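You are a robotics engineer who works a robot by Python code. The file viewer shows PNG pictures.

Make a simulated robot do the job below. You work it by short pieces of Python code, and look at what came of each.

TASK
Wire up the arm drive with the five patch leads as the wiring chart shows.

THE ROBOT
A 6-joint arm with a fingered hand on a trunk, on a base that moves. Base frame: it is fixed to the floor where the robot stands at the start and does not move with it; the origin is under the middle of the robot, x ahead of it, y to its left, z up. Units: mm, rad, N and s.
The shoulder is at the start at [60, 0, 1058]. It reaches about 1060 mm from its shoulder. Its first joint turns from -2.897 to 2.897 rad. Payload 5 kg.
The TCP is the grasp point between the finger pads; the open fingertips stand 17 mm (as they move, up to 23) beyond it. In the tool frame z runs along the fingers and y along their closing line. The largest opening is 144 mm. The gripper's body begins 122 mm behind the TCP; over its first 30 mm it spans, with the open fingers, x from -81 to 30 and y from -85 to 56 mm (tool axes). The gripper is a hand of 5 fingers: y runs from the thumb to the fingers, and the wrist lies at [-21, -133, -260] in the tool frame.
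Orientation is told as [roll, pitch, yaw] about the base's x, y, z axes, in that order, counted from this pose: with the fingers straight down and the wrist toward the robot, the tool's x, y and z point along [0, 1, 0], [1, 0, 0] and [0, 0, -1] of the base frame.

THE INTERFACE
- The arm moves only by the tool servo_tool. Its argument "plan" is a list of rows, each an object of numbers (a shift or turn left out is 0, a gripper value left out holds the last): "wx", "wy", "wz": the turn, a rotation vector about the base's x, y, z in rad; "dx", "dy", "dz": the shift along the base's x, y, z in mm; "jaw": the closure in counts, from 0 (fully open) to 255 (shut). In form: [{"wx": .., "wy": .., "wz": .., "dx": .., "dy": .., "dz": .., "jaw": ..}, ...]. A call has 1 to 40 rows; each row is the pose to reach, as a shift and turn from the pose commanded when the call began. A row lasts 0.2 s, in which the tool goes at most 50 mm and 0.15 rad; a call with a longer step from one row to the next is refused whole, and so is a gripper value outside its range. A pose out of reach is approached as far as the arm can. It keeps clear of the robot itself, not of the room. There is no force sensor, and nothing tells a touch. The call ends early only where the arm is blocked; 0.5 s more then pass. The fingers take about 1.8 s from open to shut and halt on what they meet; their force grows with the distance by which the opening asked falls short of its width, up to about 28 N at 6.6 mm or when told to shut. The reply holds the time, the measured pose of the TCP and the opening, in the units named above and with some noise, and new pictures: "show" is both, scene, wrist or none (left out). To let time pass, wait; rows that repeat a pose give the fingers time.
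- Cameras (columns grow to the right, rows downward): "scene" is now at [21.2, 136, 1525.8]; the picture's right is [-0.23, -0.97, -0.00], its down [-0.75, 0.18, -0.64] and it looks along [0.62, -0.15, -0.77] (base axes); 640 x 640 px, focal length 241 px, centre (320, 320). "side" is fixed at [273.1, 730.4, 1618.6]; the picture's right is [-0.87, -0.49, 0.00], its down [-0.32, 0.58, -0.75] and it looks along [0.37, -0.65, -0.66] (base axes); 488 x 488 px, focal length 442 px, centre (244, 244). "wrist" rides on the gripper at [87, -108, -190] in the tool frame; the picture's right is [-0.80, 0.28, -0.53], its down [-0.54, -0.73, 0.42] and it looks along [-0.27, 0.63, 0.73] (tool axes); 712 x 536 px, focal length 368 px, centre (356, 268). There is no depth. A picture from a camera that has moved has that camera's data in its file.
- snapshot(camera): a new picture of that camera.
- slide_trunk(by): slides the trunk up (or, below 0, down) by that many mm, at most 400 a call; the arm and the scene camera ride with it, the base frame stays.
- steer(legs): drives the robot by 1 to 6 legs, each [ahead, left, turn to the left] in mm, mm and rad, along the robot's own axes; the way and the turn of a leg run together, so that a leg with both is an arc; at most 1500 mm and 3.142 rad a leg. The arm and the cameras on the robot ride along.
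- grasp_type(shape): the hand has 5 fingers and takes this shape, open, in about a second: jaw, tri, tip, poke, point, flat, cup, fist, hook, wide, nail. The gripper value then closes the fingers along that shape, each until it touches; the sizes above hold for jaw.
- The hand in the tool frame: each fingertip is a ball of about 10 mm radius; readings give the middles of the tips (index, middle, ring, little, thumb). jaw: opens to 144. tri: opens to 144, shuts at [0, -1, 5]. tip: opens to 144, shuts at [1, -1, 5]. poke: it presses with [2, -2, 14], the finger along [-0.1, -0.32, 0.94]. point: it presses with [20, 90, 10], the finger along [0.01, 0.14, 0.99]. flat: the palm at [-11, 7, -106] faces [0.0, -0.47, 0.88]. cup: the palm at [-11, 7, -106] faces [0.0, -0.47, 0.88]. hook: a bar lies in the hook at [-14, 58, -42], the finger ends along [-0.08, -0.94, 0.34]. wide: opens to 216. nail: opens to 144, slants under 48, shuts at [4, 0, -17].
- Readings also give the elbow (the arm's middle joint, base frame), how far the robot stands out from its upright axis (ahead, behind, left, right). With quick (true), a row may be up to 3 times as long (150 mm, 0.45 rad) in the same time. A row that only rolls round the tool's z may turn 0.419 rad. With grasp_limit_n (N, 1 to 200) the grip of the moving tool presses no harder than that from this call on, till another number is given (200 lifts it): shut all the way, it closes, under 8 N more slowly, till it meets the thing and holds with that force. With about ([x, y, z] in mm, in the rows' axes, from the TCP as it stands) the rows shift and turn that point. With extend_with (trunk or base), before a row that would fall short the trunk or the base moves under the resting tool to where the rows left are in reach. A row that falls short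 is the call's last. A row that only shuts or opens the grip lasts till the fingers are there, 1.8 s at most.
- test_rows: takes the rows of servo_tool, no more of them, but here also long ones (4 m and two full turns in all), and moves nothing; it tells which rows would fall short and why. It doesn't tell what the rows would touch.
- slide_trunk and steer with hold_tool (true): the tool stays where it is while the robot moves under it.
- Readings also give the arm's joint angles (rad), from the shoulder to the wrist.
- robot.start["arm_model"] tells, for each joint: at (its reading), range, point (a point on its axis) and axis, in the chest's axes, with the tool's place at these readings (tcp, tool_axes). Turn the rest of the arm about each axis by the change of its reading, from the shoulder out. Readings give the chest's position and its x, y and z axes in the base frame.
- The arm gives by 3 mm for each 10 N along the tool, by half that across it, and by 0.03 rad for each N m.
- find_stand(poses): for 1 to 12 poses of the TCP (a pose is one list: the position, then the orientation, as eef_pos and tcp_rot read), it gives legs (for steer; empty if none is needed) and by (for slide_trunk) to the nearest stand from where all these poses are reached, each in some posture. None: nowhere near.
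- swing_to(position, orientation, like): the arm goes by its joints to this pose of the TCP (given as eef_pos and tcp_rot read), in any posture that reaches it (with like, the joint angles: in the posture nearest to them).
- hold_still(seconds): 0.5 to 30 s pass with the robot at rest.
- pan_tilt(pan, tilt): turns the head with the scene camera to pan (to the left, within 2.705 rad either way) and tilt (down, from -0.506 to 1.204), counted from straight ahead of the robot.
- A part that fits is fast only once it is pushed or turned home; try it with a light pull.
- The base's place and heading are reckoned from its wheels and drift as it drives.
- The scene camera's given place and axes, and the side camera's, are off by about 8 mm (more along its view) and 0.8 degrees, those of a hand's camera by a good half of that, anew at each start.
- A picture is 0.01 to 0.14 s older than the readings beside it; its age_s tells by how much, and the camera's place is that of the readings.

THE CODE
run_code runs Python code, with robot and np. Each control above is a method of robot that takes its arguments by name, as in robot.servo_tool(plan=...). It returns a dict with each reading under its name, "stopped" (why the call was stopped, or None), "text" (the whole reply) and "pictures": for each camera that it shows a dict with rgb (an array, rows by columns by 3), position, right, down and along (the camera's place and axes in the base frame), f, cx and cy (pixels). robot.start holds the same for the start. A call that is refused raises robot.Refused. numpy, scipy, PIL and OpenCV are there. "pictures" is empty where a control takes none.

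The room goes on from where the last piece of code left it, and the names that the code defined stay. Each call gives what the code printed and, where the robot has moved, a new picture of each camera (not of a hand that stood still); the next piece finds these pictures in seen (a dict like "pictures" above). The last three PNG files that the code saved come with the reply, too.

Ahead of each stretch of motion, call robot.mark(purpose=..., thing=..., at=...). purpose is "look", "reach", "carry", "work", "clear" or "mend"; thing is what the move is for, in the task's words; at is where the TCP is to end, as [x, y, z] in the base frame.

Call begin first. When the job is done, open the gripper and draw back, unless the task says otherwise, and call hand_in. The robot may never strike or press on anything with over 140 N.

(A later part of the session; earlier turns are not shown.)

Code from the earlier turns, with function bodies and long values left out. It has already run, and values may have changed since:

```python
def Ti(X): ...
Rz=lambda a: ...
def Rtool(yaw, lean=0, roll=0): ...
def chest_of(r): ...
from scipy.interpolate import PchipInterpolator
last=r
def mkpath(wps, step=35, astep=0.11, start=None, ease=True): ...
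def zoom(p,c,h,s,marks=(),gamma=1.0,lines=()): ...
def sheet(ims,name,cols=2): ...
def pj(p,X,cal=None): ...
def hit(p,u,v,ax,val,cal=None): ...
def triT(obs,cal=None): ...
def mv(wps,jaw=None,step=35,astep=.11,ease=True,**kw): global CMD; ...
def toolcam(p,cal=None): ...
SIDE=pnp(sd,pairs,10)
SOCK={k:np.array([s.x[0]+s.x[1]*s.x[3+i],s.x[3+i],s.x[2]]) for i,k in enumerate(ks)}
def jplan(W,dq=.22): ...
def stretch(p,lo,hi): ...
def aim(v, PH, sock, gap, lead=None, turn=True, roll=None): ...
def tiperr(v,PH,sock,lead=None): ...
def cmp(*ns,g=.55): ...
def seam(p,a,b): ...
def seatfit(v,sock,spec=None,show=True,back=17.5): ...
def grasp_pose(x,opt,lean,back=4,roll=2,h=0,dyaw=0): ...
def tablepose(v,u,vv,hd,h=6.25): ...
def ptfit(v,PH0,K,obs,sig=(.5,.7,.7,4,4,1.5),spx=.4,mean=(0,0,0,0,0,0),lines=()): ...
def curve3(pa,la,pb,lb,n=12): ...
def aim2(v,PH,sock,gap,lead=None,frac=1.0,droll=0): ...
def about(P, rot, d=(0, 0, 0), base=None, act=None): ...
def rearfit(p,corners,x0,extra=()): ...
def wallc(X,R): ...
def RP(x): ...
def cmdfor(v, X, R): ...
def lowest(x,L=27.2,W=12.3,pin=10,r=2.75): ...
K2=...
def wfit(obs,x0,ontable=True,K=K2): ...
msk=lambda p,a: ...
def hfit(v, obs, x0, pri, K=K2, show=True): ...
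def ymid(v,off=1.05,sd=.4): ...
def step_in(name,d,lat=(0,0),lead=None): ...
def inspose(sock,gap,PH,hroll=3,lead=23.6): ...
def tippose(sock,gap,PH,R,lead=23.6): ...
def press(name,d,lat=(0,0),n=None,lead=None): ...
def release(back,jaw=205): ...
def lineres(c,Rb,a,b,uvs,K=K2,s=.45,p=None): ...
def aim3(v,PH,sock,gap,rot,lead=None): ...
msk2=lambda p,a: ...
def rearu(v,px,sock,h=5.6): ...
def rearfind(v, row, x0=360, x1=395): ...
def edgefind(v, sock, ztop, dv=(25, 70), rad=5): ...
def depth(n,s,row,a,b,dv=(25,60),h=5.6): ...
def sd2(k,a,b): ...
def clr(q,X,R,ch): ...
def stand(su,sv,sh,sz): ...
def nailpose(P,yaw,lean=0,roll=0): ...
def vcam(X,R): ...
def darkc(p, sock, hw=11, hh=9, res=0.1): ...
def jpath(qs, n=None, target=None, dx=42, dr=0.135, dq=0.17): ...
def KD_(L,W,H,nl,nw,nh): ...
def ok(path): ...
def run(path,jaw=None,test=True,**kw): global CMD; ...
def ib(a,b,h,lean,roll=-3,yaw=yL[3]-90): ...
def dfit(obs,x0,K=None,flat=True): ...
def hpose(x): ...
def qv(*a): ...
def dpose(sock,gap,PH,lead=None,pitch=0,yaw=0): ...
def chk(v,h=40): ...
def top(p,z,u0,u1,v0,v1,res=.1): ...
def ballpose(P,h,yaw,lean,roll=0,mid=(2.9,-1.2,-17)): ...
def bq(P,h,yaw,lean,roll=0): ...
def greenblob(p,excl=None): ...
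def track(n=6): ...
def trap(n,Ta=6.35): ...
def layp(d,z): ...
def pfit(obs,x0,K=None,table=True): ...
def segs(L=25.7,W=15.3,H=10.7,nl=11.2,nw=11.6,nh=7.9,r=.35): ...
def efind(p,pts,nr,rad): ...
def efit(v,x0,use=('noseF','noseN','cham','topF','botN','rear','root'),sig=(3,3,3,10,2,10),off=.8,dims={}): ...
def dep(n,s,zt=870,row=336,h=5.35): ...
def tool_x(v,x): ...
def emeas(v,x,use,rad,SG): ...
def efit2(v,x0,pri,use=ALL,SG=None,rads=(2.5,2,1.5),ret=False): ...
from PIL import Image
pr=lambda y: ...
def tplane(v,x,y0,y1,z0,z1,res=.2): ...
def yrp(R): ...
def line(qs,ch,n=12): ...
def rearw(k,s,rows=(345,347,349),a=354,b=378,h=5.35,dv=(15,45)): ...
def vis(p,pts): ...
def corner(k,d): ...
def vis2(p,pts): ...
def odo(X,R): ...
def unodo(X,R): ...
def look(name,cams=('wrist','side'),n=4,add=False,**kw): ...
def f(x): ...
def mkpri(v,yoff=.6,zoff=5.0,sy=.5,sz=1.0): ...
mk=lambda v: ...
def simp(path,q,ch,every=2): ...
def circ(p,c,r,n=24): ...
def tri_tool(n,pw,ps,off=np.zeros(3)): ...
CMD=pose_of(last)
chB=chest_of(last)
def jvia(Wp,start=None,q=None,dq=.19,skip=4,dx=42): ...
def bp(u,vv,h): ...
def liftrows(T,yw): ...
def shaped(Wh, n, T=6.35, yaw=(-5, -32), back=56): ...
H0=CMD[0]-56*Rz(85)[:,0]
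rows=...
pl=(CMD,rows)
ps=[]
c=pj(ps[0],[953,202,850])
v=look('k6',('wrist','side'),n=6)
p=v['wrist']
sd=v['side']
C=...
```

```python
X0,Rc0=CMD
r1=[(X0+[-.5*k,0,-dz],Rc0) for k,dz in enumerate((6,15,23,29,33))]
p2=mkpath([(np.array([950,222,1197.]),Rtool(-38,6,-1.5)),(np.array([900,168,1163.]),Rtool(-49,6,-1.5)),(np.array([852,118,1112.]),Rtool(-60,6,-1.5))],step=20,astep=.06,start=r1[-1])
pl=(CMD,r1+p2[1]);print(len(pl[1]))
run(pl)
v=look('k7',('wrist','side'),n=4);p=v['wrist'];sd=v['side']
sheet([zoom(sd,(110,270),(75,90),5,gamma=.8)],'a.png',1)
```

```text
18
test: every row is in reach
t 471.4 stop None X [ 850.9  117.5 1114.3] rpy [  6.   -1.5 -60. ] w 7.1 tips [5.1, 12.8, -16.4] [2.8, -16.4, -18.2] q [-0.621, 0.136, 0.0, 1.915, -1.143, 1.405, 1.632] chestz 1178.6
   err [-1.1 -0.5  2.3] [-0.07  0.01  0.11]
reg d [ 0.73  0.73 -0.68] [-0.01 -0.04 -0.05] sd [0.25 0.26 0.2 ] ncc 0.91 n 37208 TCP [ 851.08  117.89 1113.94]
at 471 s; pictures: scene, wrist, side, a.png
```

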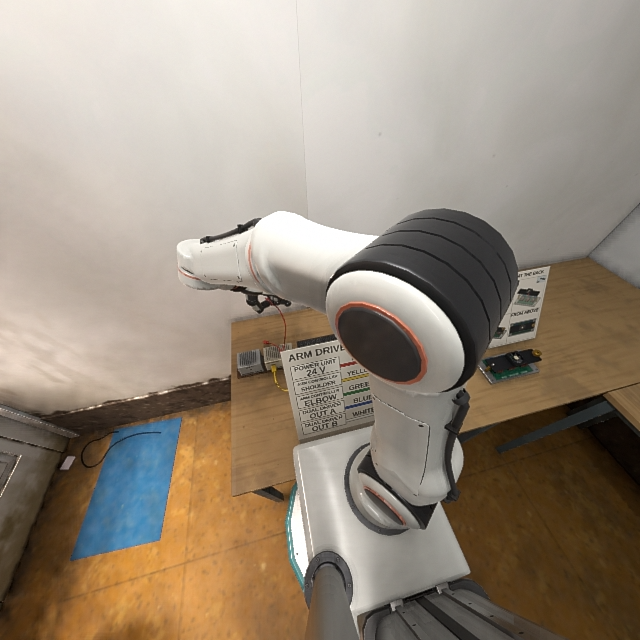

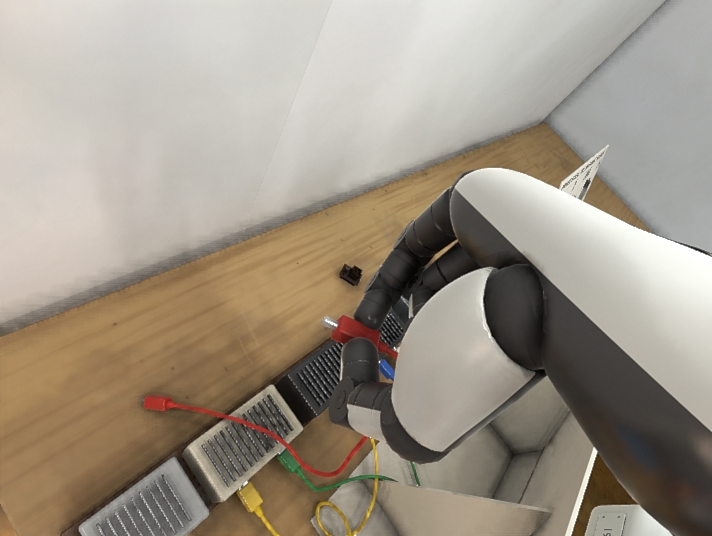

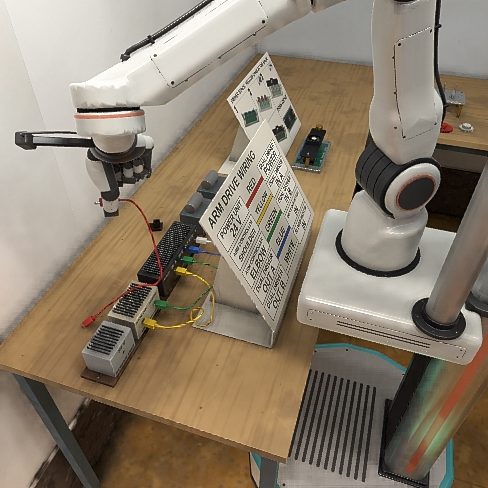

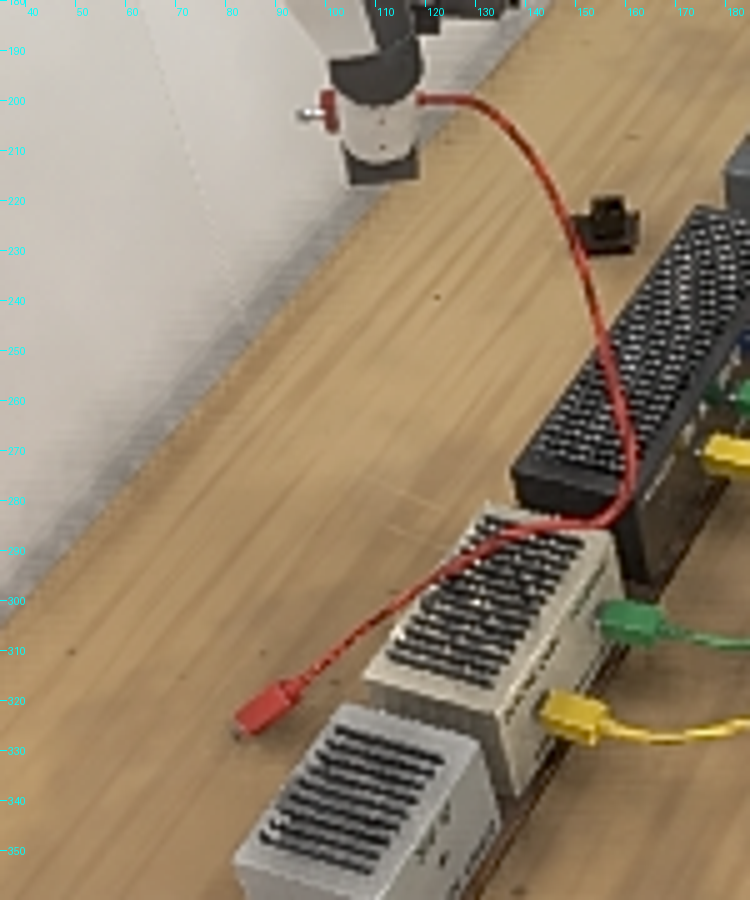

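```python
v=look('k8',('wrist','side','scene'),n=4)
print(v['tp'][0],yrp(v['tp'][1]),CMD[0],yrp(CMD[1]))
Image.fromarray(v['wrist']['rgb']).resize((1424,1072),Image.BICUBIC).save('a.png')
zoom(v['side'],(150,300),(150,120),5,gamma=.8).save('b.png')
zoom(v['scene'],(300,300),(150,120),5,gamma=.8).save('c.png')
```

```text
reg d [ 0.71  0.71 -0.67] [ 0.   -0.04 -0.05] sd [0.25 0.26 0.2 ] ncc 0.91 n 37253 TCP [ 851.06  117.86 1113.95]
[ 851.06  117.86 1113.95] [  6.  -2. -60.] [ 852.  118. 1112.] [  6.  -1. -60.]
at 471 s; pictures: a.png, b.png, c.png
```

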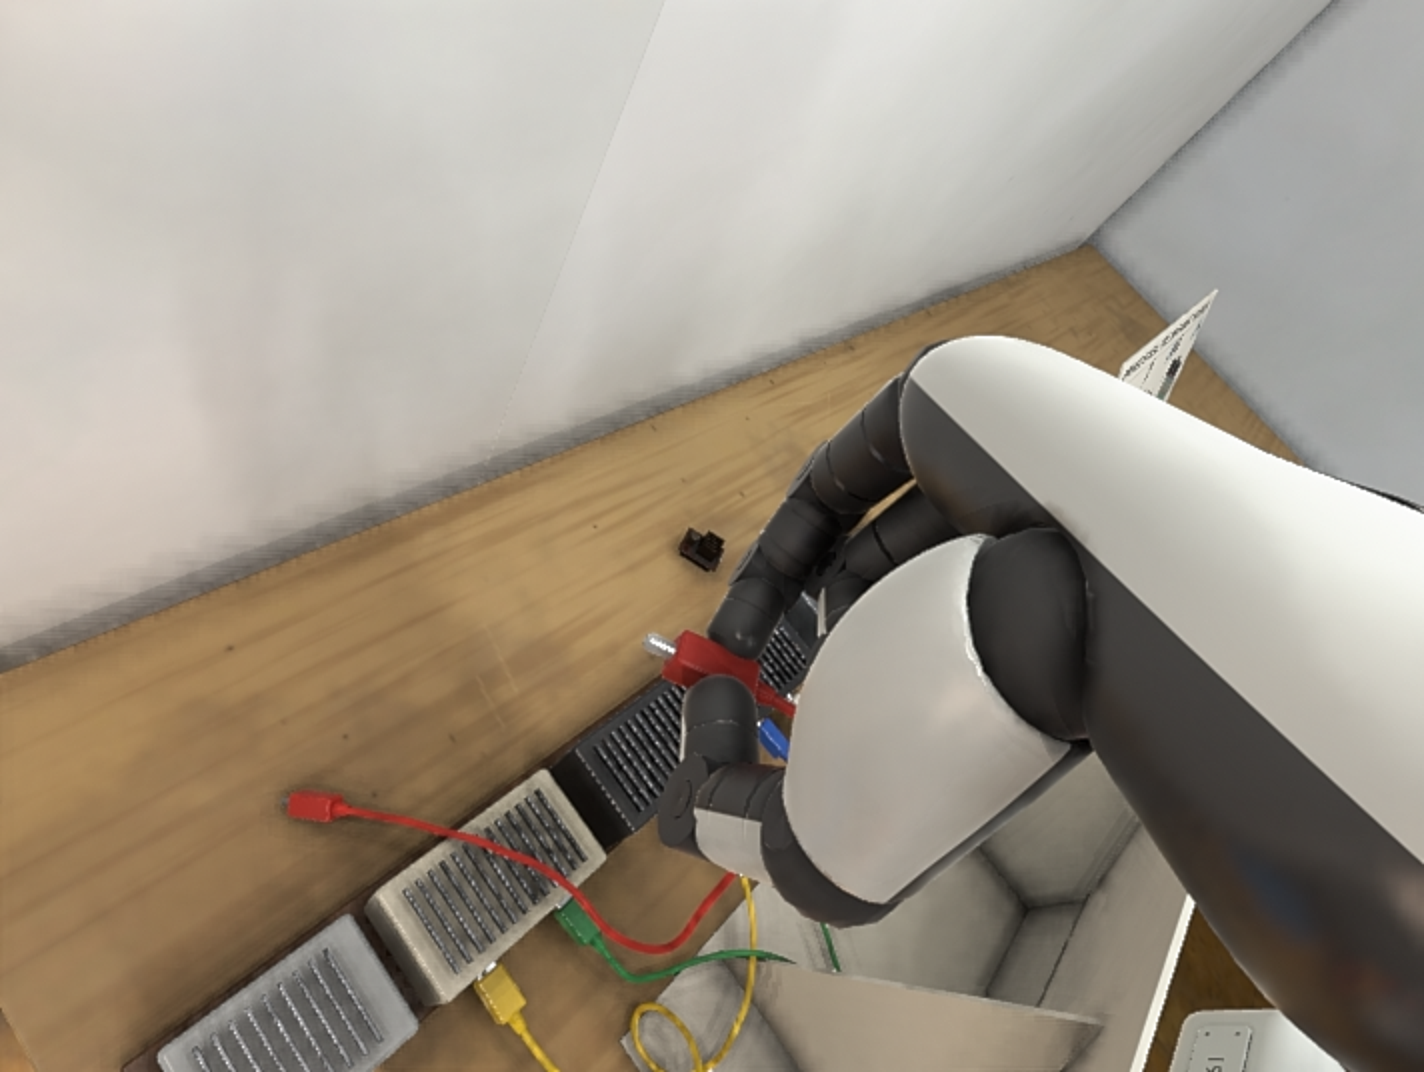

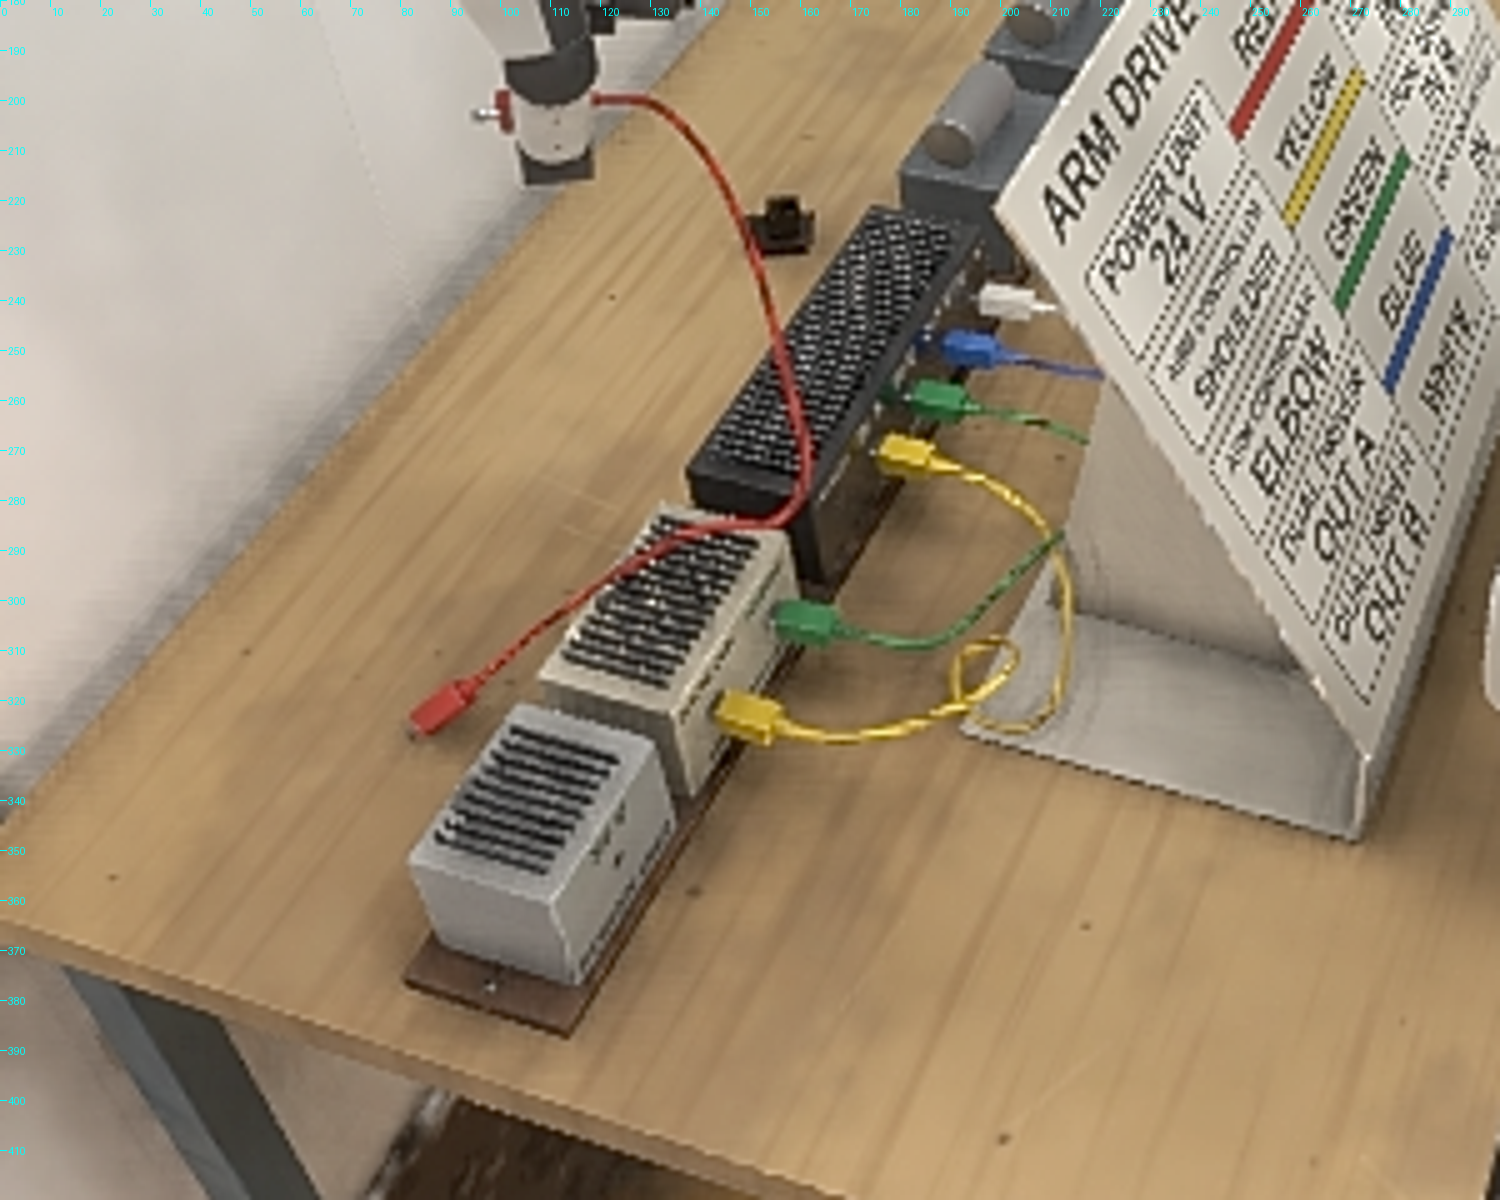

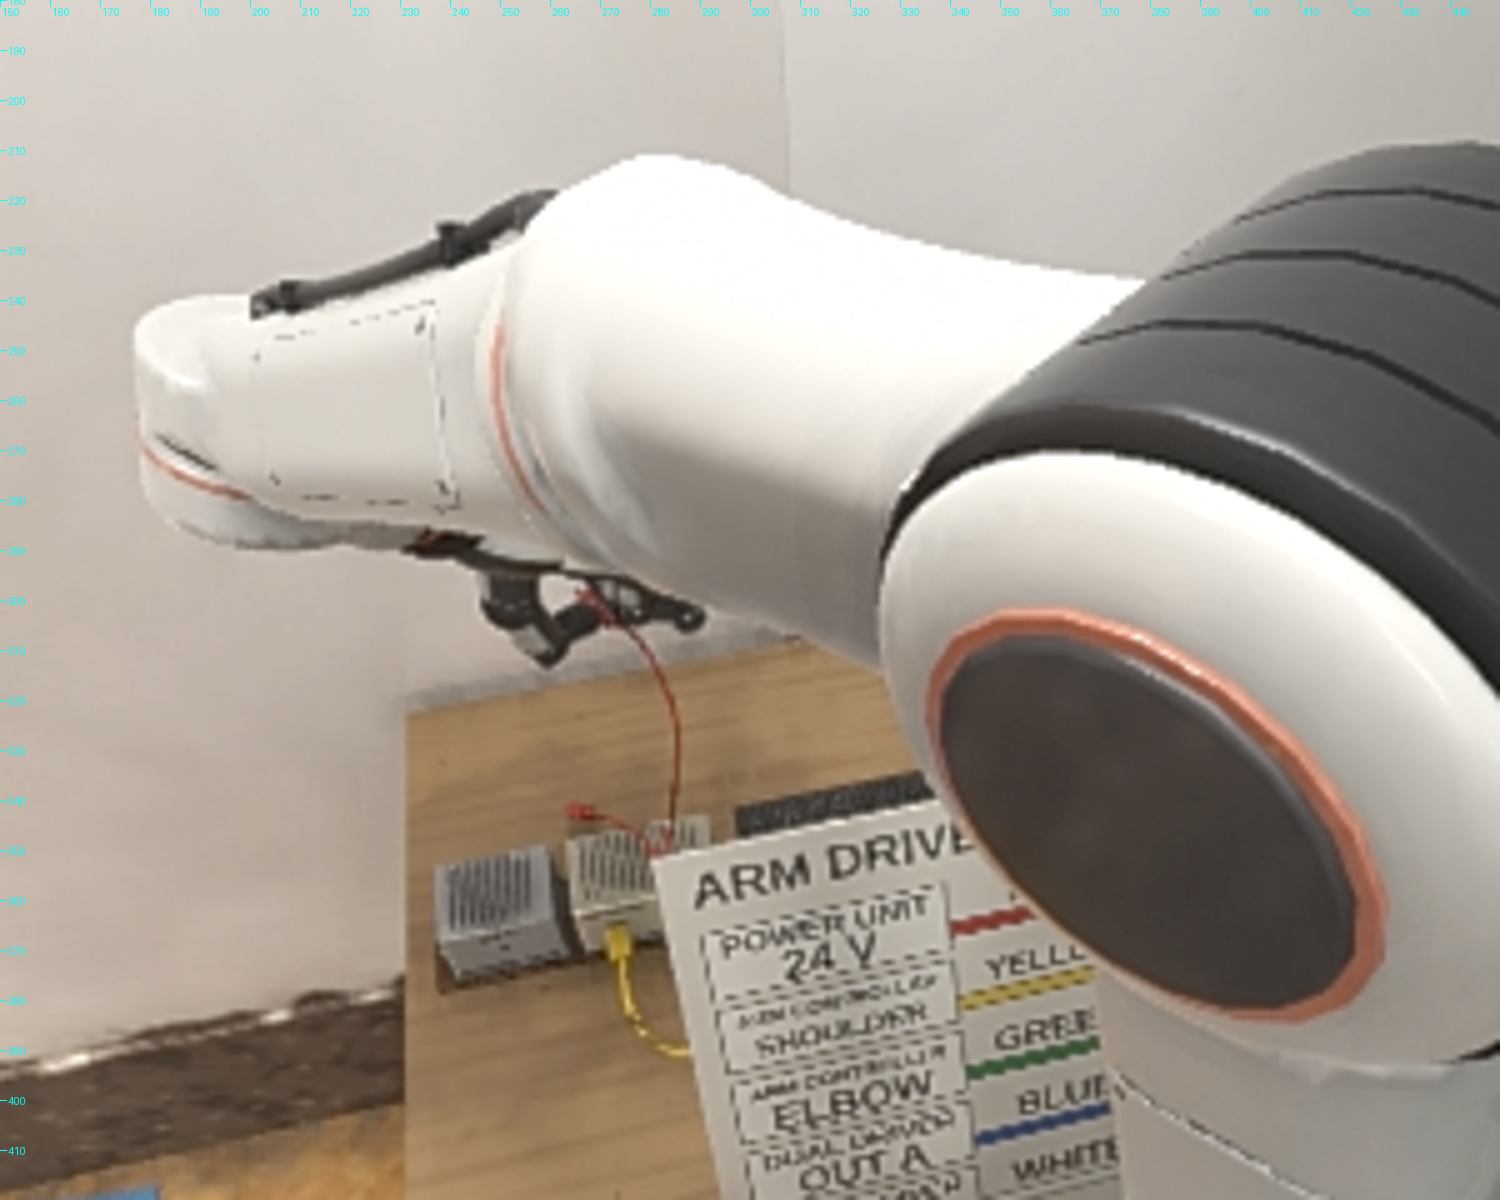

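```python
zoom(v['wrist'],(358,333),45,14,gamma=.7).save('a.png')
print(v['r']['fingertips'])
```

```text
[[5.1, 12.8, -16.4], [-11.9, -3.2, -84.2], [-36.2, -6.7, -93.1], [-52.1, -7.6, -99.7], [2.8, -16.4, -18.2]]
at 471 s; pictures: a.png
```

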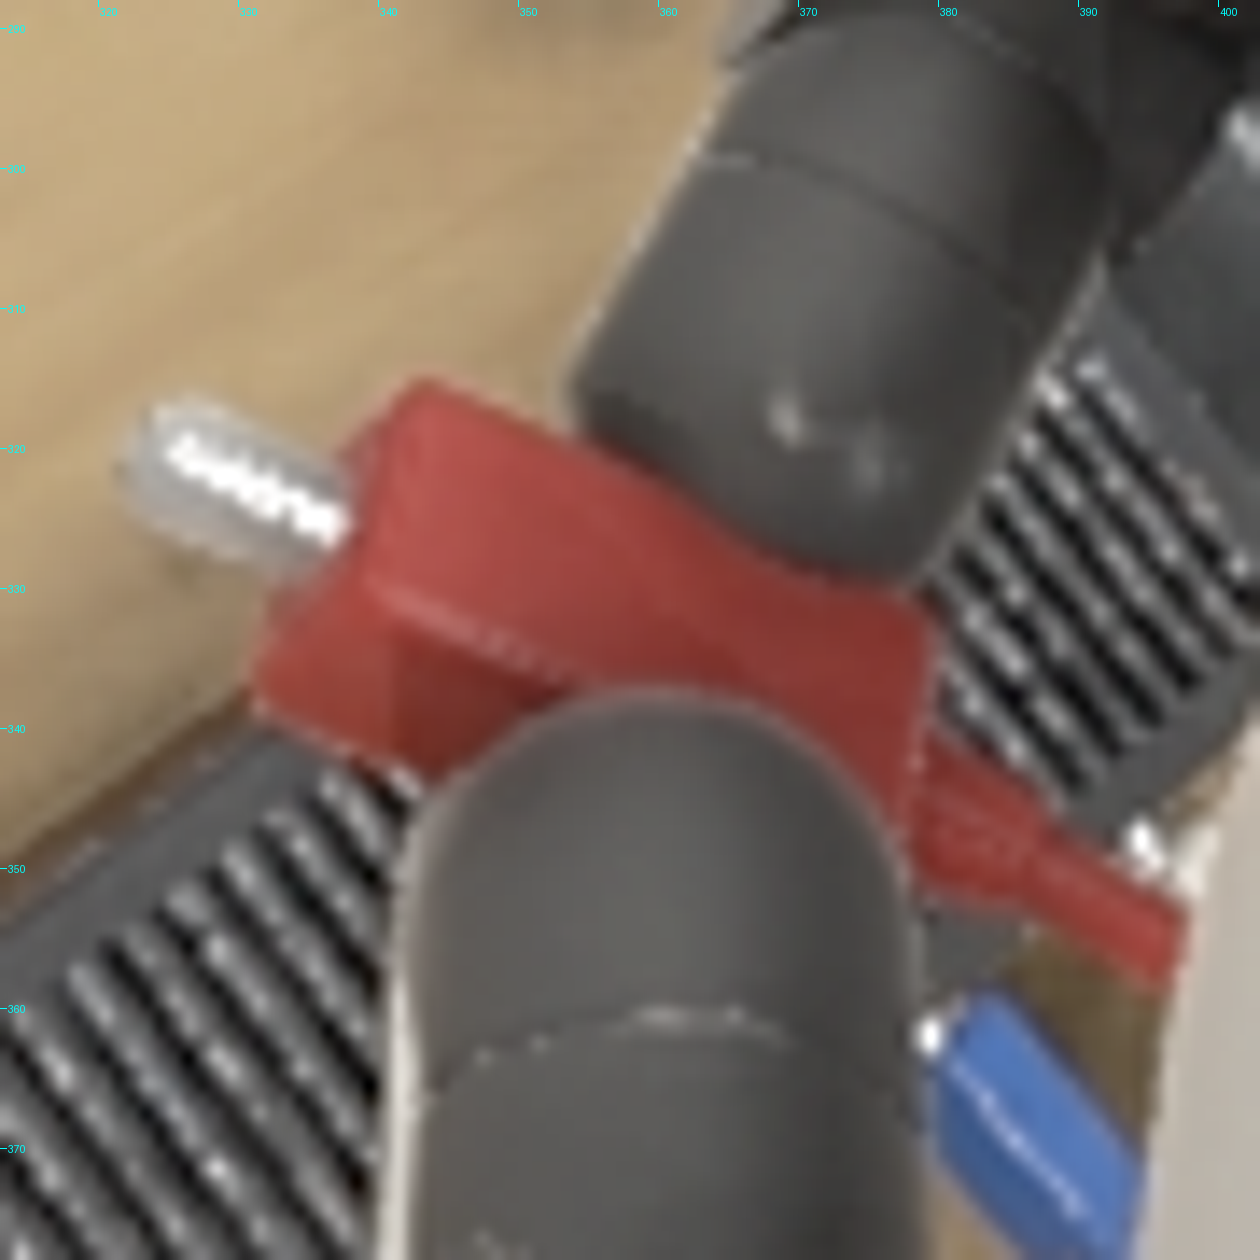

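```python
LEAD=23.6;S_=SOCK['psu']
ob={'tip':np.array([326.0,321.3]),'TFF':np.array([343.4,315.2]),'TFN':np.array([339.2,329.6]),'BFN':np.array([331.2,337.7]),'TRF':np.array([379.6,331.4])}
PH=hfit(v,ob,[9,-1,-12,0,0,0],mkpri(v),K=K2)
mk2=lambda v,c=(358,330):zoom(v['wrist'],c,42,10,gamma=.7,marks=[pj(toolcam(v['wrist']),PH[0]+PH[1]@np.array(K2[k])) for k in K2])
mk2(v).save('a.png')
Xi,Ri=dpose(S_,0,PH);print(Xi,yrp(Ri));Xi,Ri=inspose(S_,0,PH,hroll=0);print(Xi,yrp(Ri))
```

```text
x [  8.09  -0.57 -12.84   3.69  -5.05   6.99] sd [0.3 0.4 0.7 0.9 1.4 1.8] res [-1.2 -0.8 -0.2 -1.7  0.7  0.7 -0.3  1.5  0.7  1.1  1.8 -0.9] 
 axis-mid [0.02 1.5  4.1 ] tip [ 29.26  -1.93 -10.97]
[777.92 244.07 828.7 ] [  5.  -7. -93.]
[777.9  245.67 828.6 ] [  5.   0. -93.]
at 471 s; pictures: a.png
```

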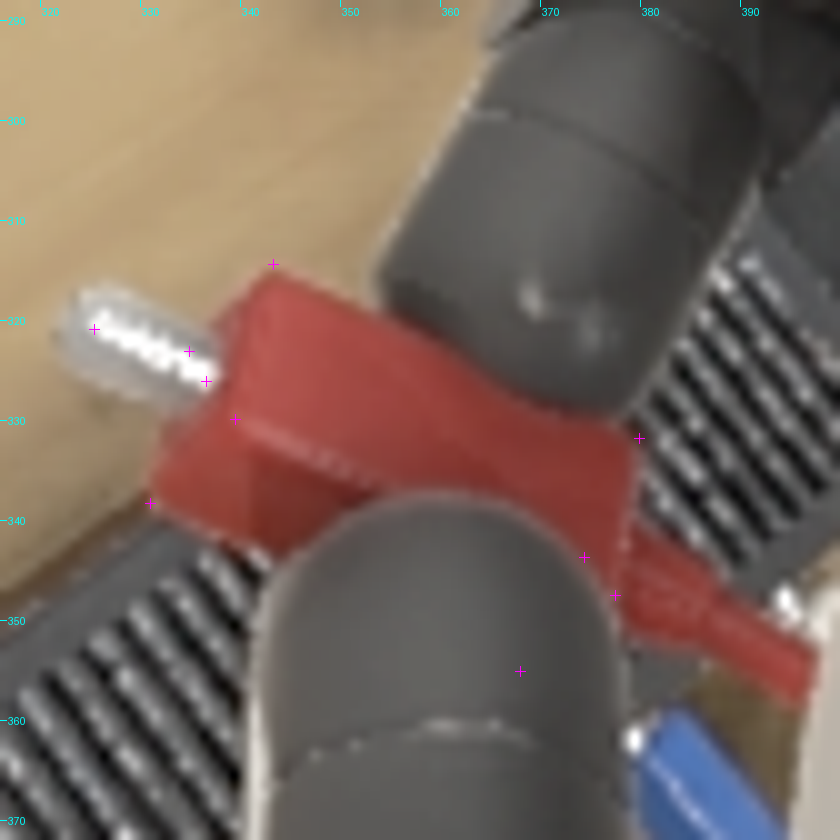

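```python
ch=chest_of(last);q=np.array(last['joint angles'])
Xp,Rp=inspose(S_,14,PH,hroll=2)
print(Xp,yrp(Rp))
W=[(np.array([818,135,1040.]),Rtool(-70,6,-1.5)),(np.array([785,190,950.]),Rtool(-84,6,-1.5)),(Xp+[-4,-6,45],Rp),(Xp+[0,0,8],Rp)]
path=mkpath(W,step=25,start=CMD);simp(path,q,ch,1);ok(path)
```

```text
[763.9  246.01 828.6 ] [  5.   2. -93.]
0 [ 845.  120. 1099.] [  6.  -1. -62.] [-0.63  0.16  1.93 -1.14  1.4   1.7 ] 0 (310, 262, 155, 280) (650, 759, 644, 776)
1 [ 838.  122. 1084.] [  6.  -1. -64.] [-0.65  0.18  1.94 -1.14  1.41  1.75] 0 (310, 252, 142, 271) (650, 760, 646, 774)
2 [ 831.  126. 1068.] [  6.  -1. -66.] [-0.67  0.21  1.95 -1.14  1.41  1.81] 0 (310, 241, 129, 262) (650, 762, 649, 773)
3 [ 822.  132. 1050.] [  6.  -1. -69.] [-0.69  0.24  1.96 -1.13  1.42  1.88] 0 (310, 231, 116, 254) (650, 764, 654, 773)
4 [ 814.  139. 1030.] [  6.  -1. -72.] [-0.71  0.29  1.95 -1.11  1.43  1.96] 0 (310, 223, 106, 247) (650, 768, 661, 775)
5 [ 806.  151. 1008.] [  6.  -1. -75.] [-0.74  0.34  1.93 -1.09  1.45  2.03] 0 (310, 219, 104, 245) (650, 774, 674, 781)
6 [797. 166. 985.] [  6.  -1. -79.] [-0.77  0.41  1.9  -1.07  1.47  2.1 ] 0 (310, 219, 111, 247) (650, 782, 691, 790)
7 [789. 182. 962.] [  6.  -1. -82.] [-0.8   0.49  1.85 -1.04  1.49  2.17] 0 (310, 221, 126, 252) (650, 790, 708, 800)
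8 [781. 197. 940.] [  6.  -1. -85.] [-0.82  0.55  1.82 -1.    1.49  2.23] 0 (310, 222, 143, 257) (650, 796, 724, 808)
9 [772. 213. 919.] [  6.   0. -88.] [-0.84  0.6   1.78 -0.95  1.48  2.28] 0 (310, 224, 158, 263) (650, 802, 739, 817)
10 [765. 227. 901.] [  5.   1. -90.] [-0.85  0.65  1.75 -0.91  1.47  2.32] 0 (306, 226, 171, 269) (650, 806, 752, 825)
11 [761. 237. 883.] [  5.   2. -92.] [-0.86  0.69  1.72 -0.87  1.45  2.35] 0 (301, 225, 182, 275) (650, 808, 760, 829)
12 [760. 242. 867.] [  5.   2. -93.] [-0.86  0.73  1.7  -0.85  1.43  2.38] 0 (296, 221, 190, 280) (650, 808, 764, 830)
13 [761. 244. 852.] [  5.   2. -93.] [-0.86  0.77  1.68 -0.85  1.41  2.39] 0 (291, 218, 198, 286) (650, 808, 766, 833)
14 [764. 246. 837.] [  5.   2. -93.] [-0.86  0.8   1.67 -0.84  1.39  2.41] 0 (286, 214, 205, 293) (650, 807, 767, 835)
max dq [0.03 0.07 0.   0.04 0.05 0.02 0.07]
test: every row is in reach
at 471 s; pictures: scene, wrist, side
```

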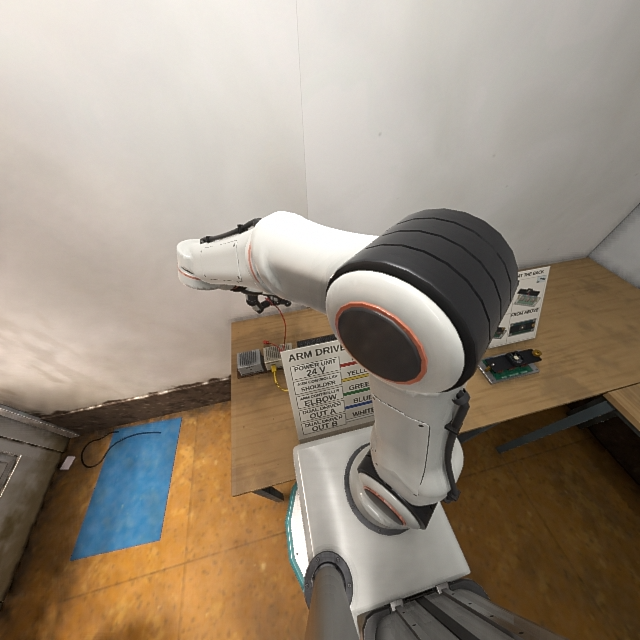

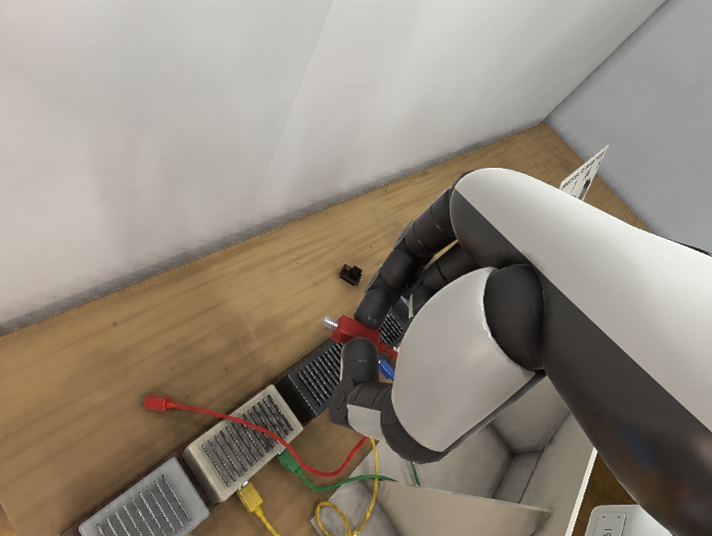

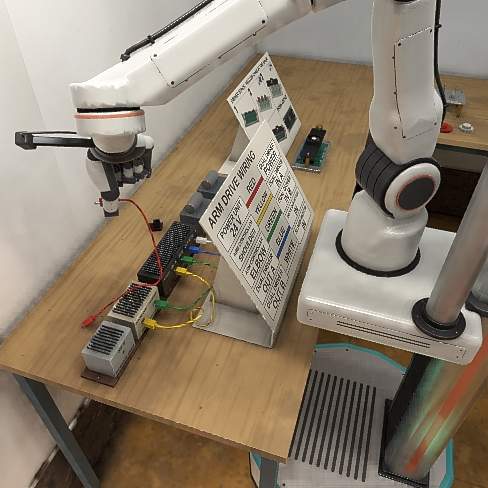

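```python
robot.mark(purpose='carry',thing='red lead, plug for the POWER UNIT 24 V socket',at=list(map(float,Ti(Xi))))
W=[(np.array([822,128,1045.]),Rtool(-69,6,-1.5)),(np.array([788,175,965.]),Rtool(-83,6,-1.5))]
mv(W,step=22)
v=look('k9',('wrist','side'),n=4)
Image.fromarray(v['wrist']['rgb']).resize((1424,1072),Image.BICUBIC).save('a.png')
zoom(v['side'],(150,300),(120,100),5,gamma=.8).save('b.png')
```

```text
test: every row is in reach
t 473.9 stop None X [787.7 176.  967.6] rpy [  5.7  -1.5 -83.1] w 7.1 tips [5.1, 12.8, -16.4] [2.8, -16.4, -18.2] q [-0.789, 0.469, 0.0, 1.864, -1.033, 1.501, 2.161] chestz 1178.6
   err [-0.3  1.   2.6] [-0.03  0.27  0.01]
reg d [ 0.92  0.75 -1.16] [-0.1  -0.02 -0.02] sd [0.1  0.12 0.09] ncc 0.9 n 35765 TCP [788.16 177.21 965.84]
at 474 s; pictures: scene, wrist, side, a.png, b.png
```

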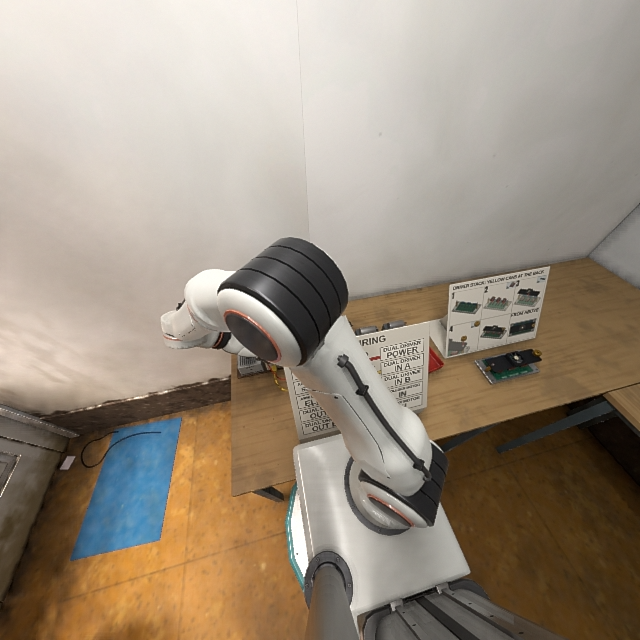

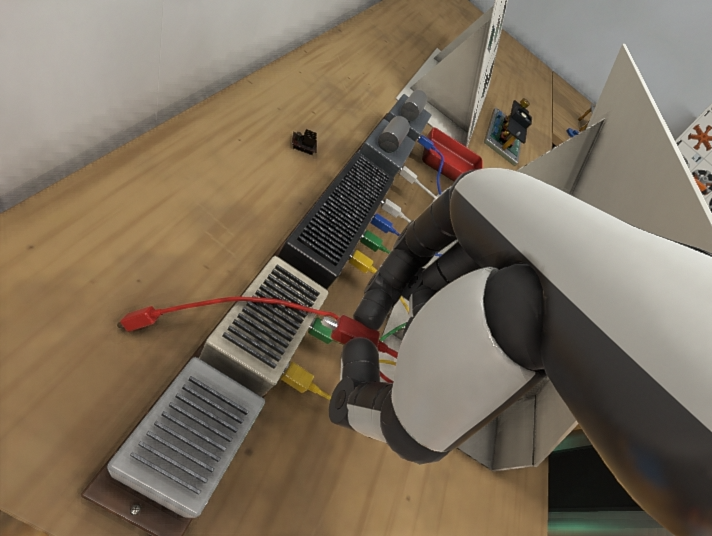

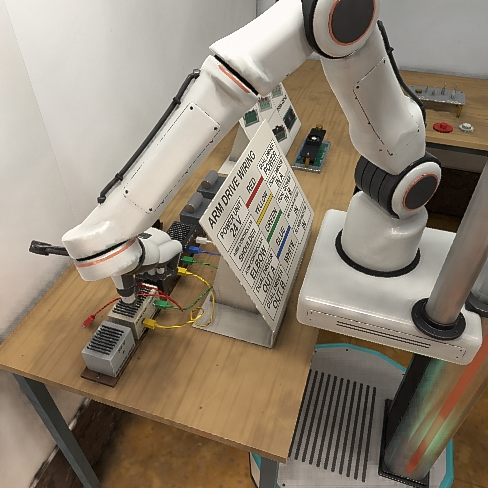

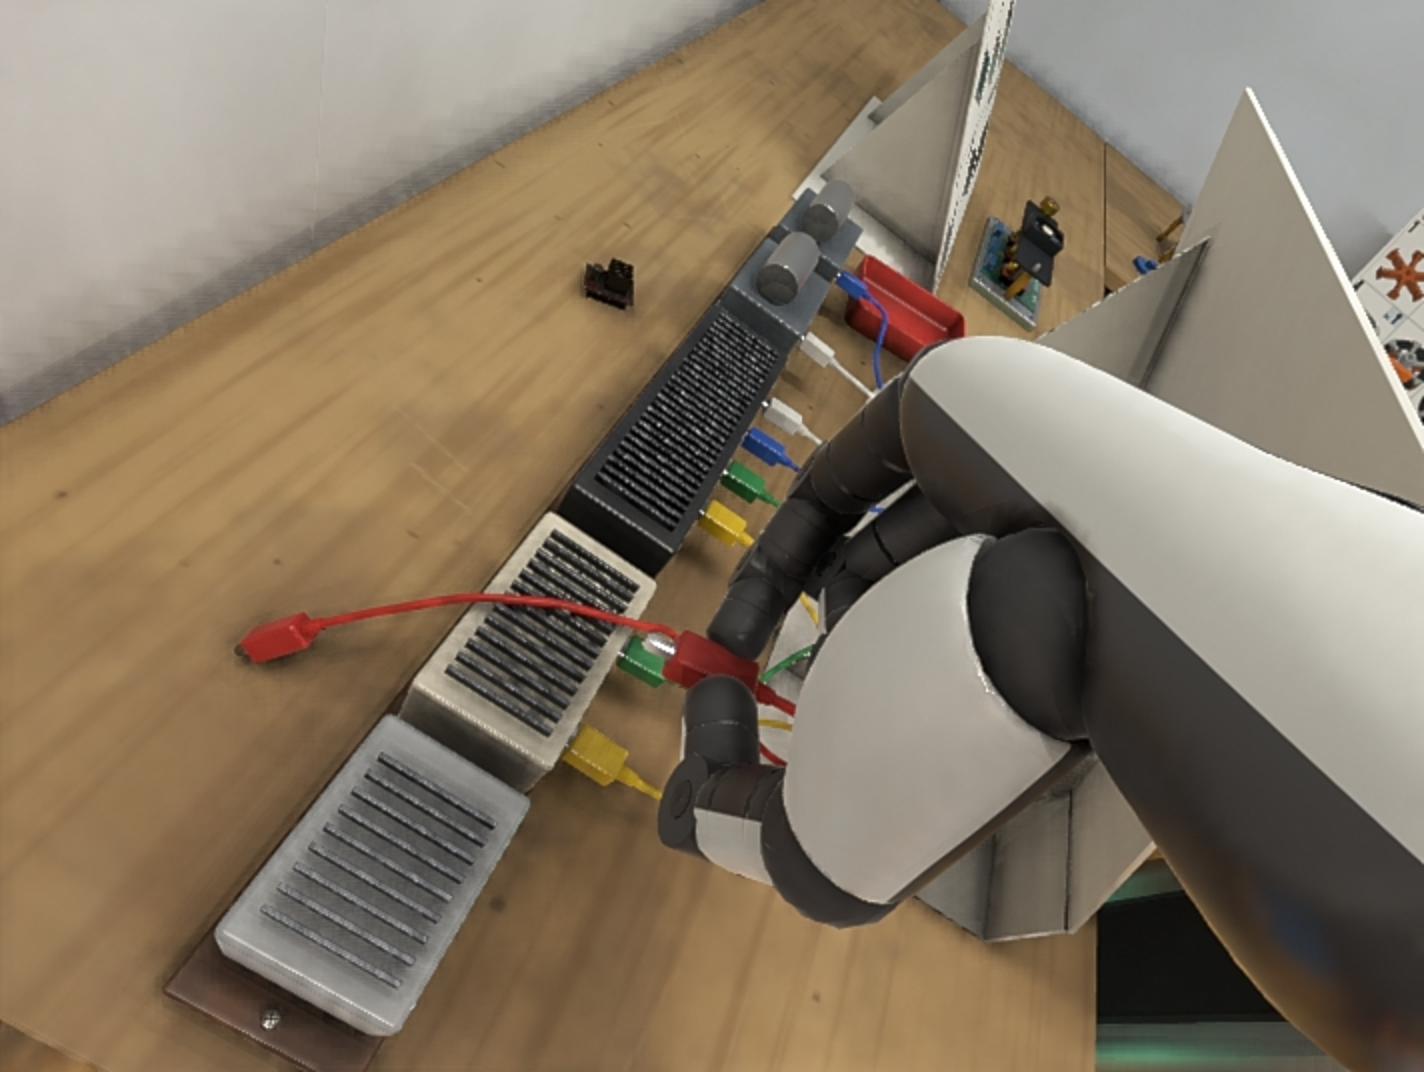

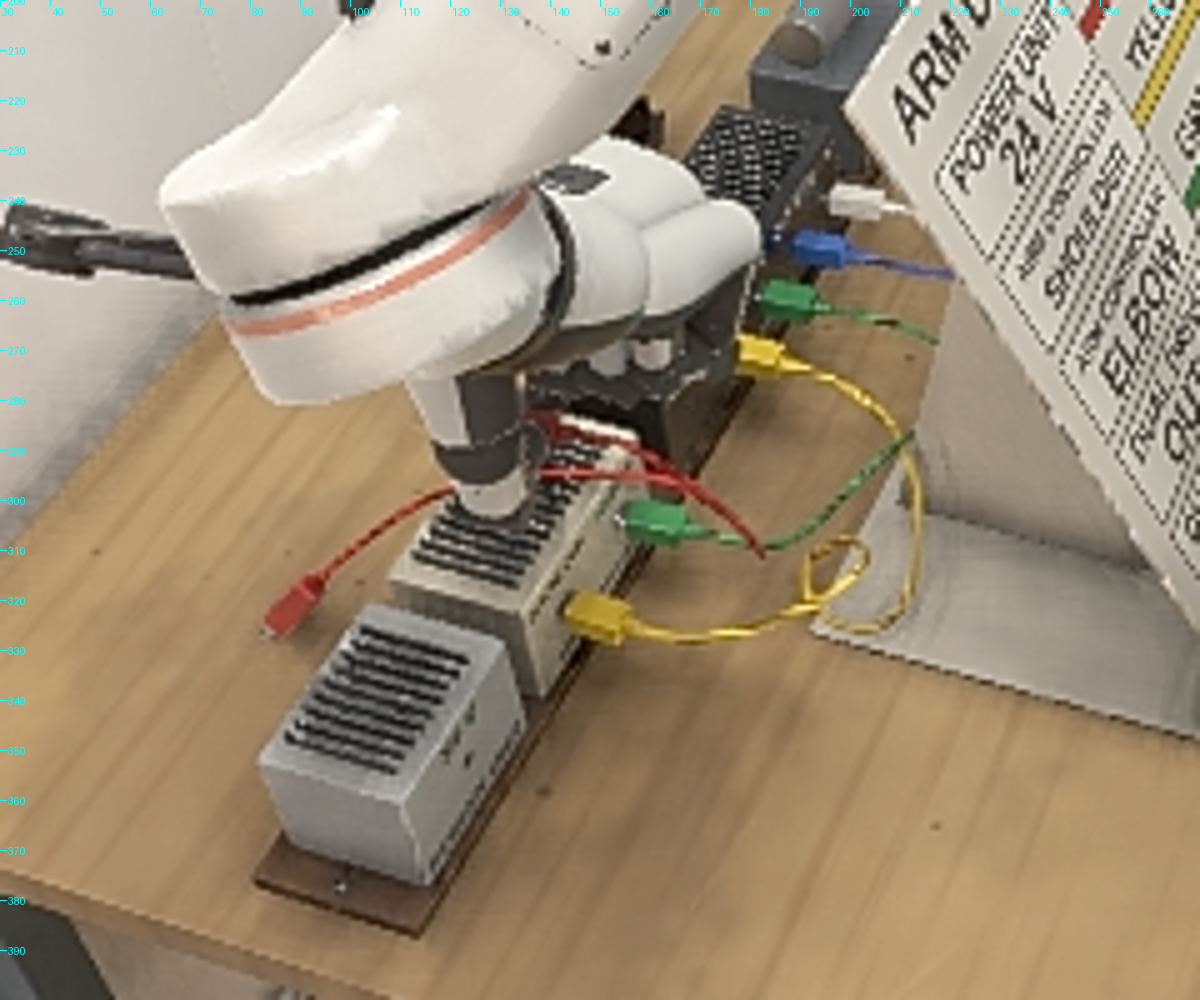

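```python
Xp,Rp=inspose(S_,9,PH,hroll=1)
Xc,Rc=cmdfor(v,Xp,Rp)
W=[(Xc+[-6,-22,75],Rtool(-90,5.5,0)),(Xc+[-6,-2,22],Rc),(Xc,Rc)]
mv(W,step=20)
v=look('k10',('wrist','side'),n=5)
print(tiperr(v,PH,S_),yrp(v['tp'][1]))
zoom(v['wrist'],(345,325),(60,45),12,gamma=.7,marks=[pj(toolcam(v['wrist']),PH[0]+PH[1]@np.array(K2[k])) for k in K2]+[pj(v['wrist'],S_)]).save('a.png')
zoom(v['side'],(140,330),(70,60),8,gamma=.8,marks=[pj(v['side'],S_)]).save('b.png')
```

```text
test: every row is in reach
t 476.8 stop None X [767.1 243.7 828.3] rpy [  5.2   1.2 -93.2] w 7.0 tips [5.1, 12.8, -16.4] [2.8, -16.4, -18.2] q [-0.86, 0.826, 0.0, 1.653, -0.86, 1.4, 2.416] chestz 1178.6
   err [-1.6  0.1  0.5] [-0.15  0.06 -0.04]
reg d [0.38 1.54 0.23] [ 0.05 -0.03  0.02] sd [0.05 0.08 0.11] ncc 0.88 n 21905 TCP [767.44 244.95 829.06]
[-10.52  -0.97   0.61] [  5.   1. -93.]
at 477 s; pictures: scene, wrist, side, a.png, b.png
```

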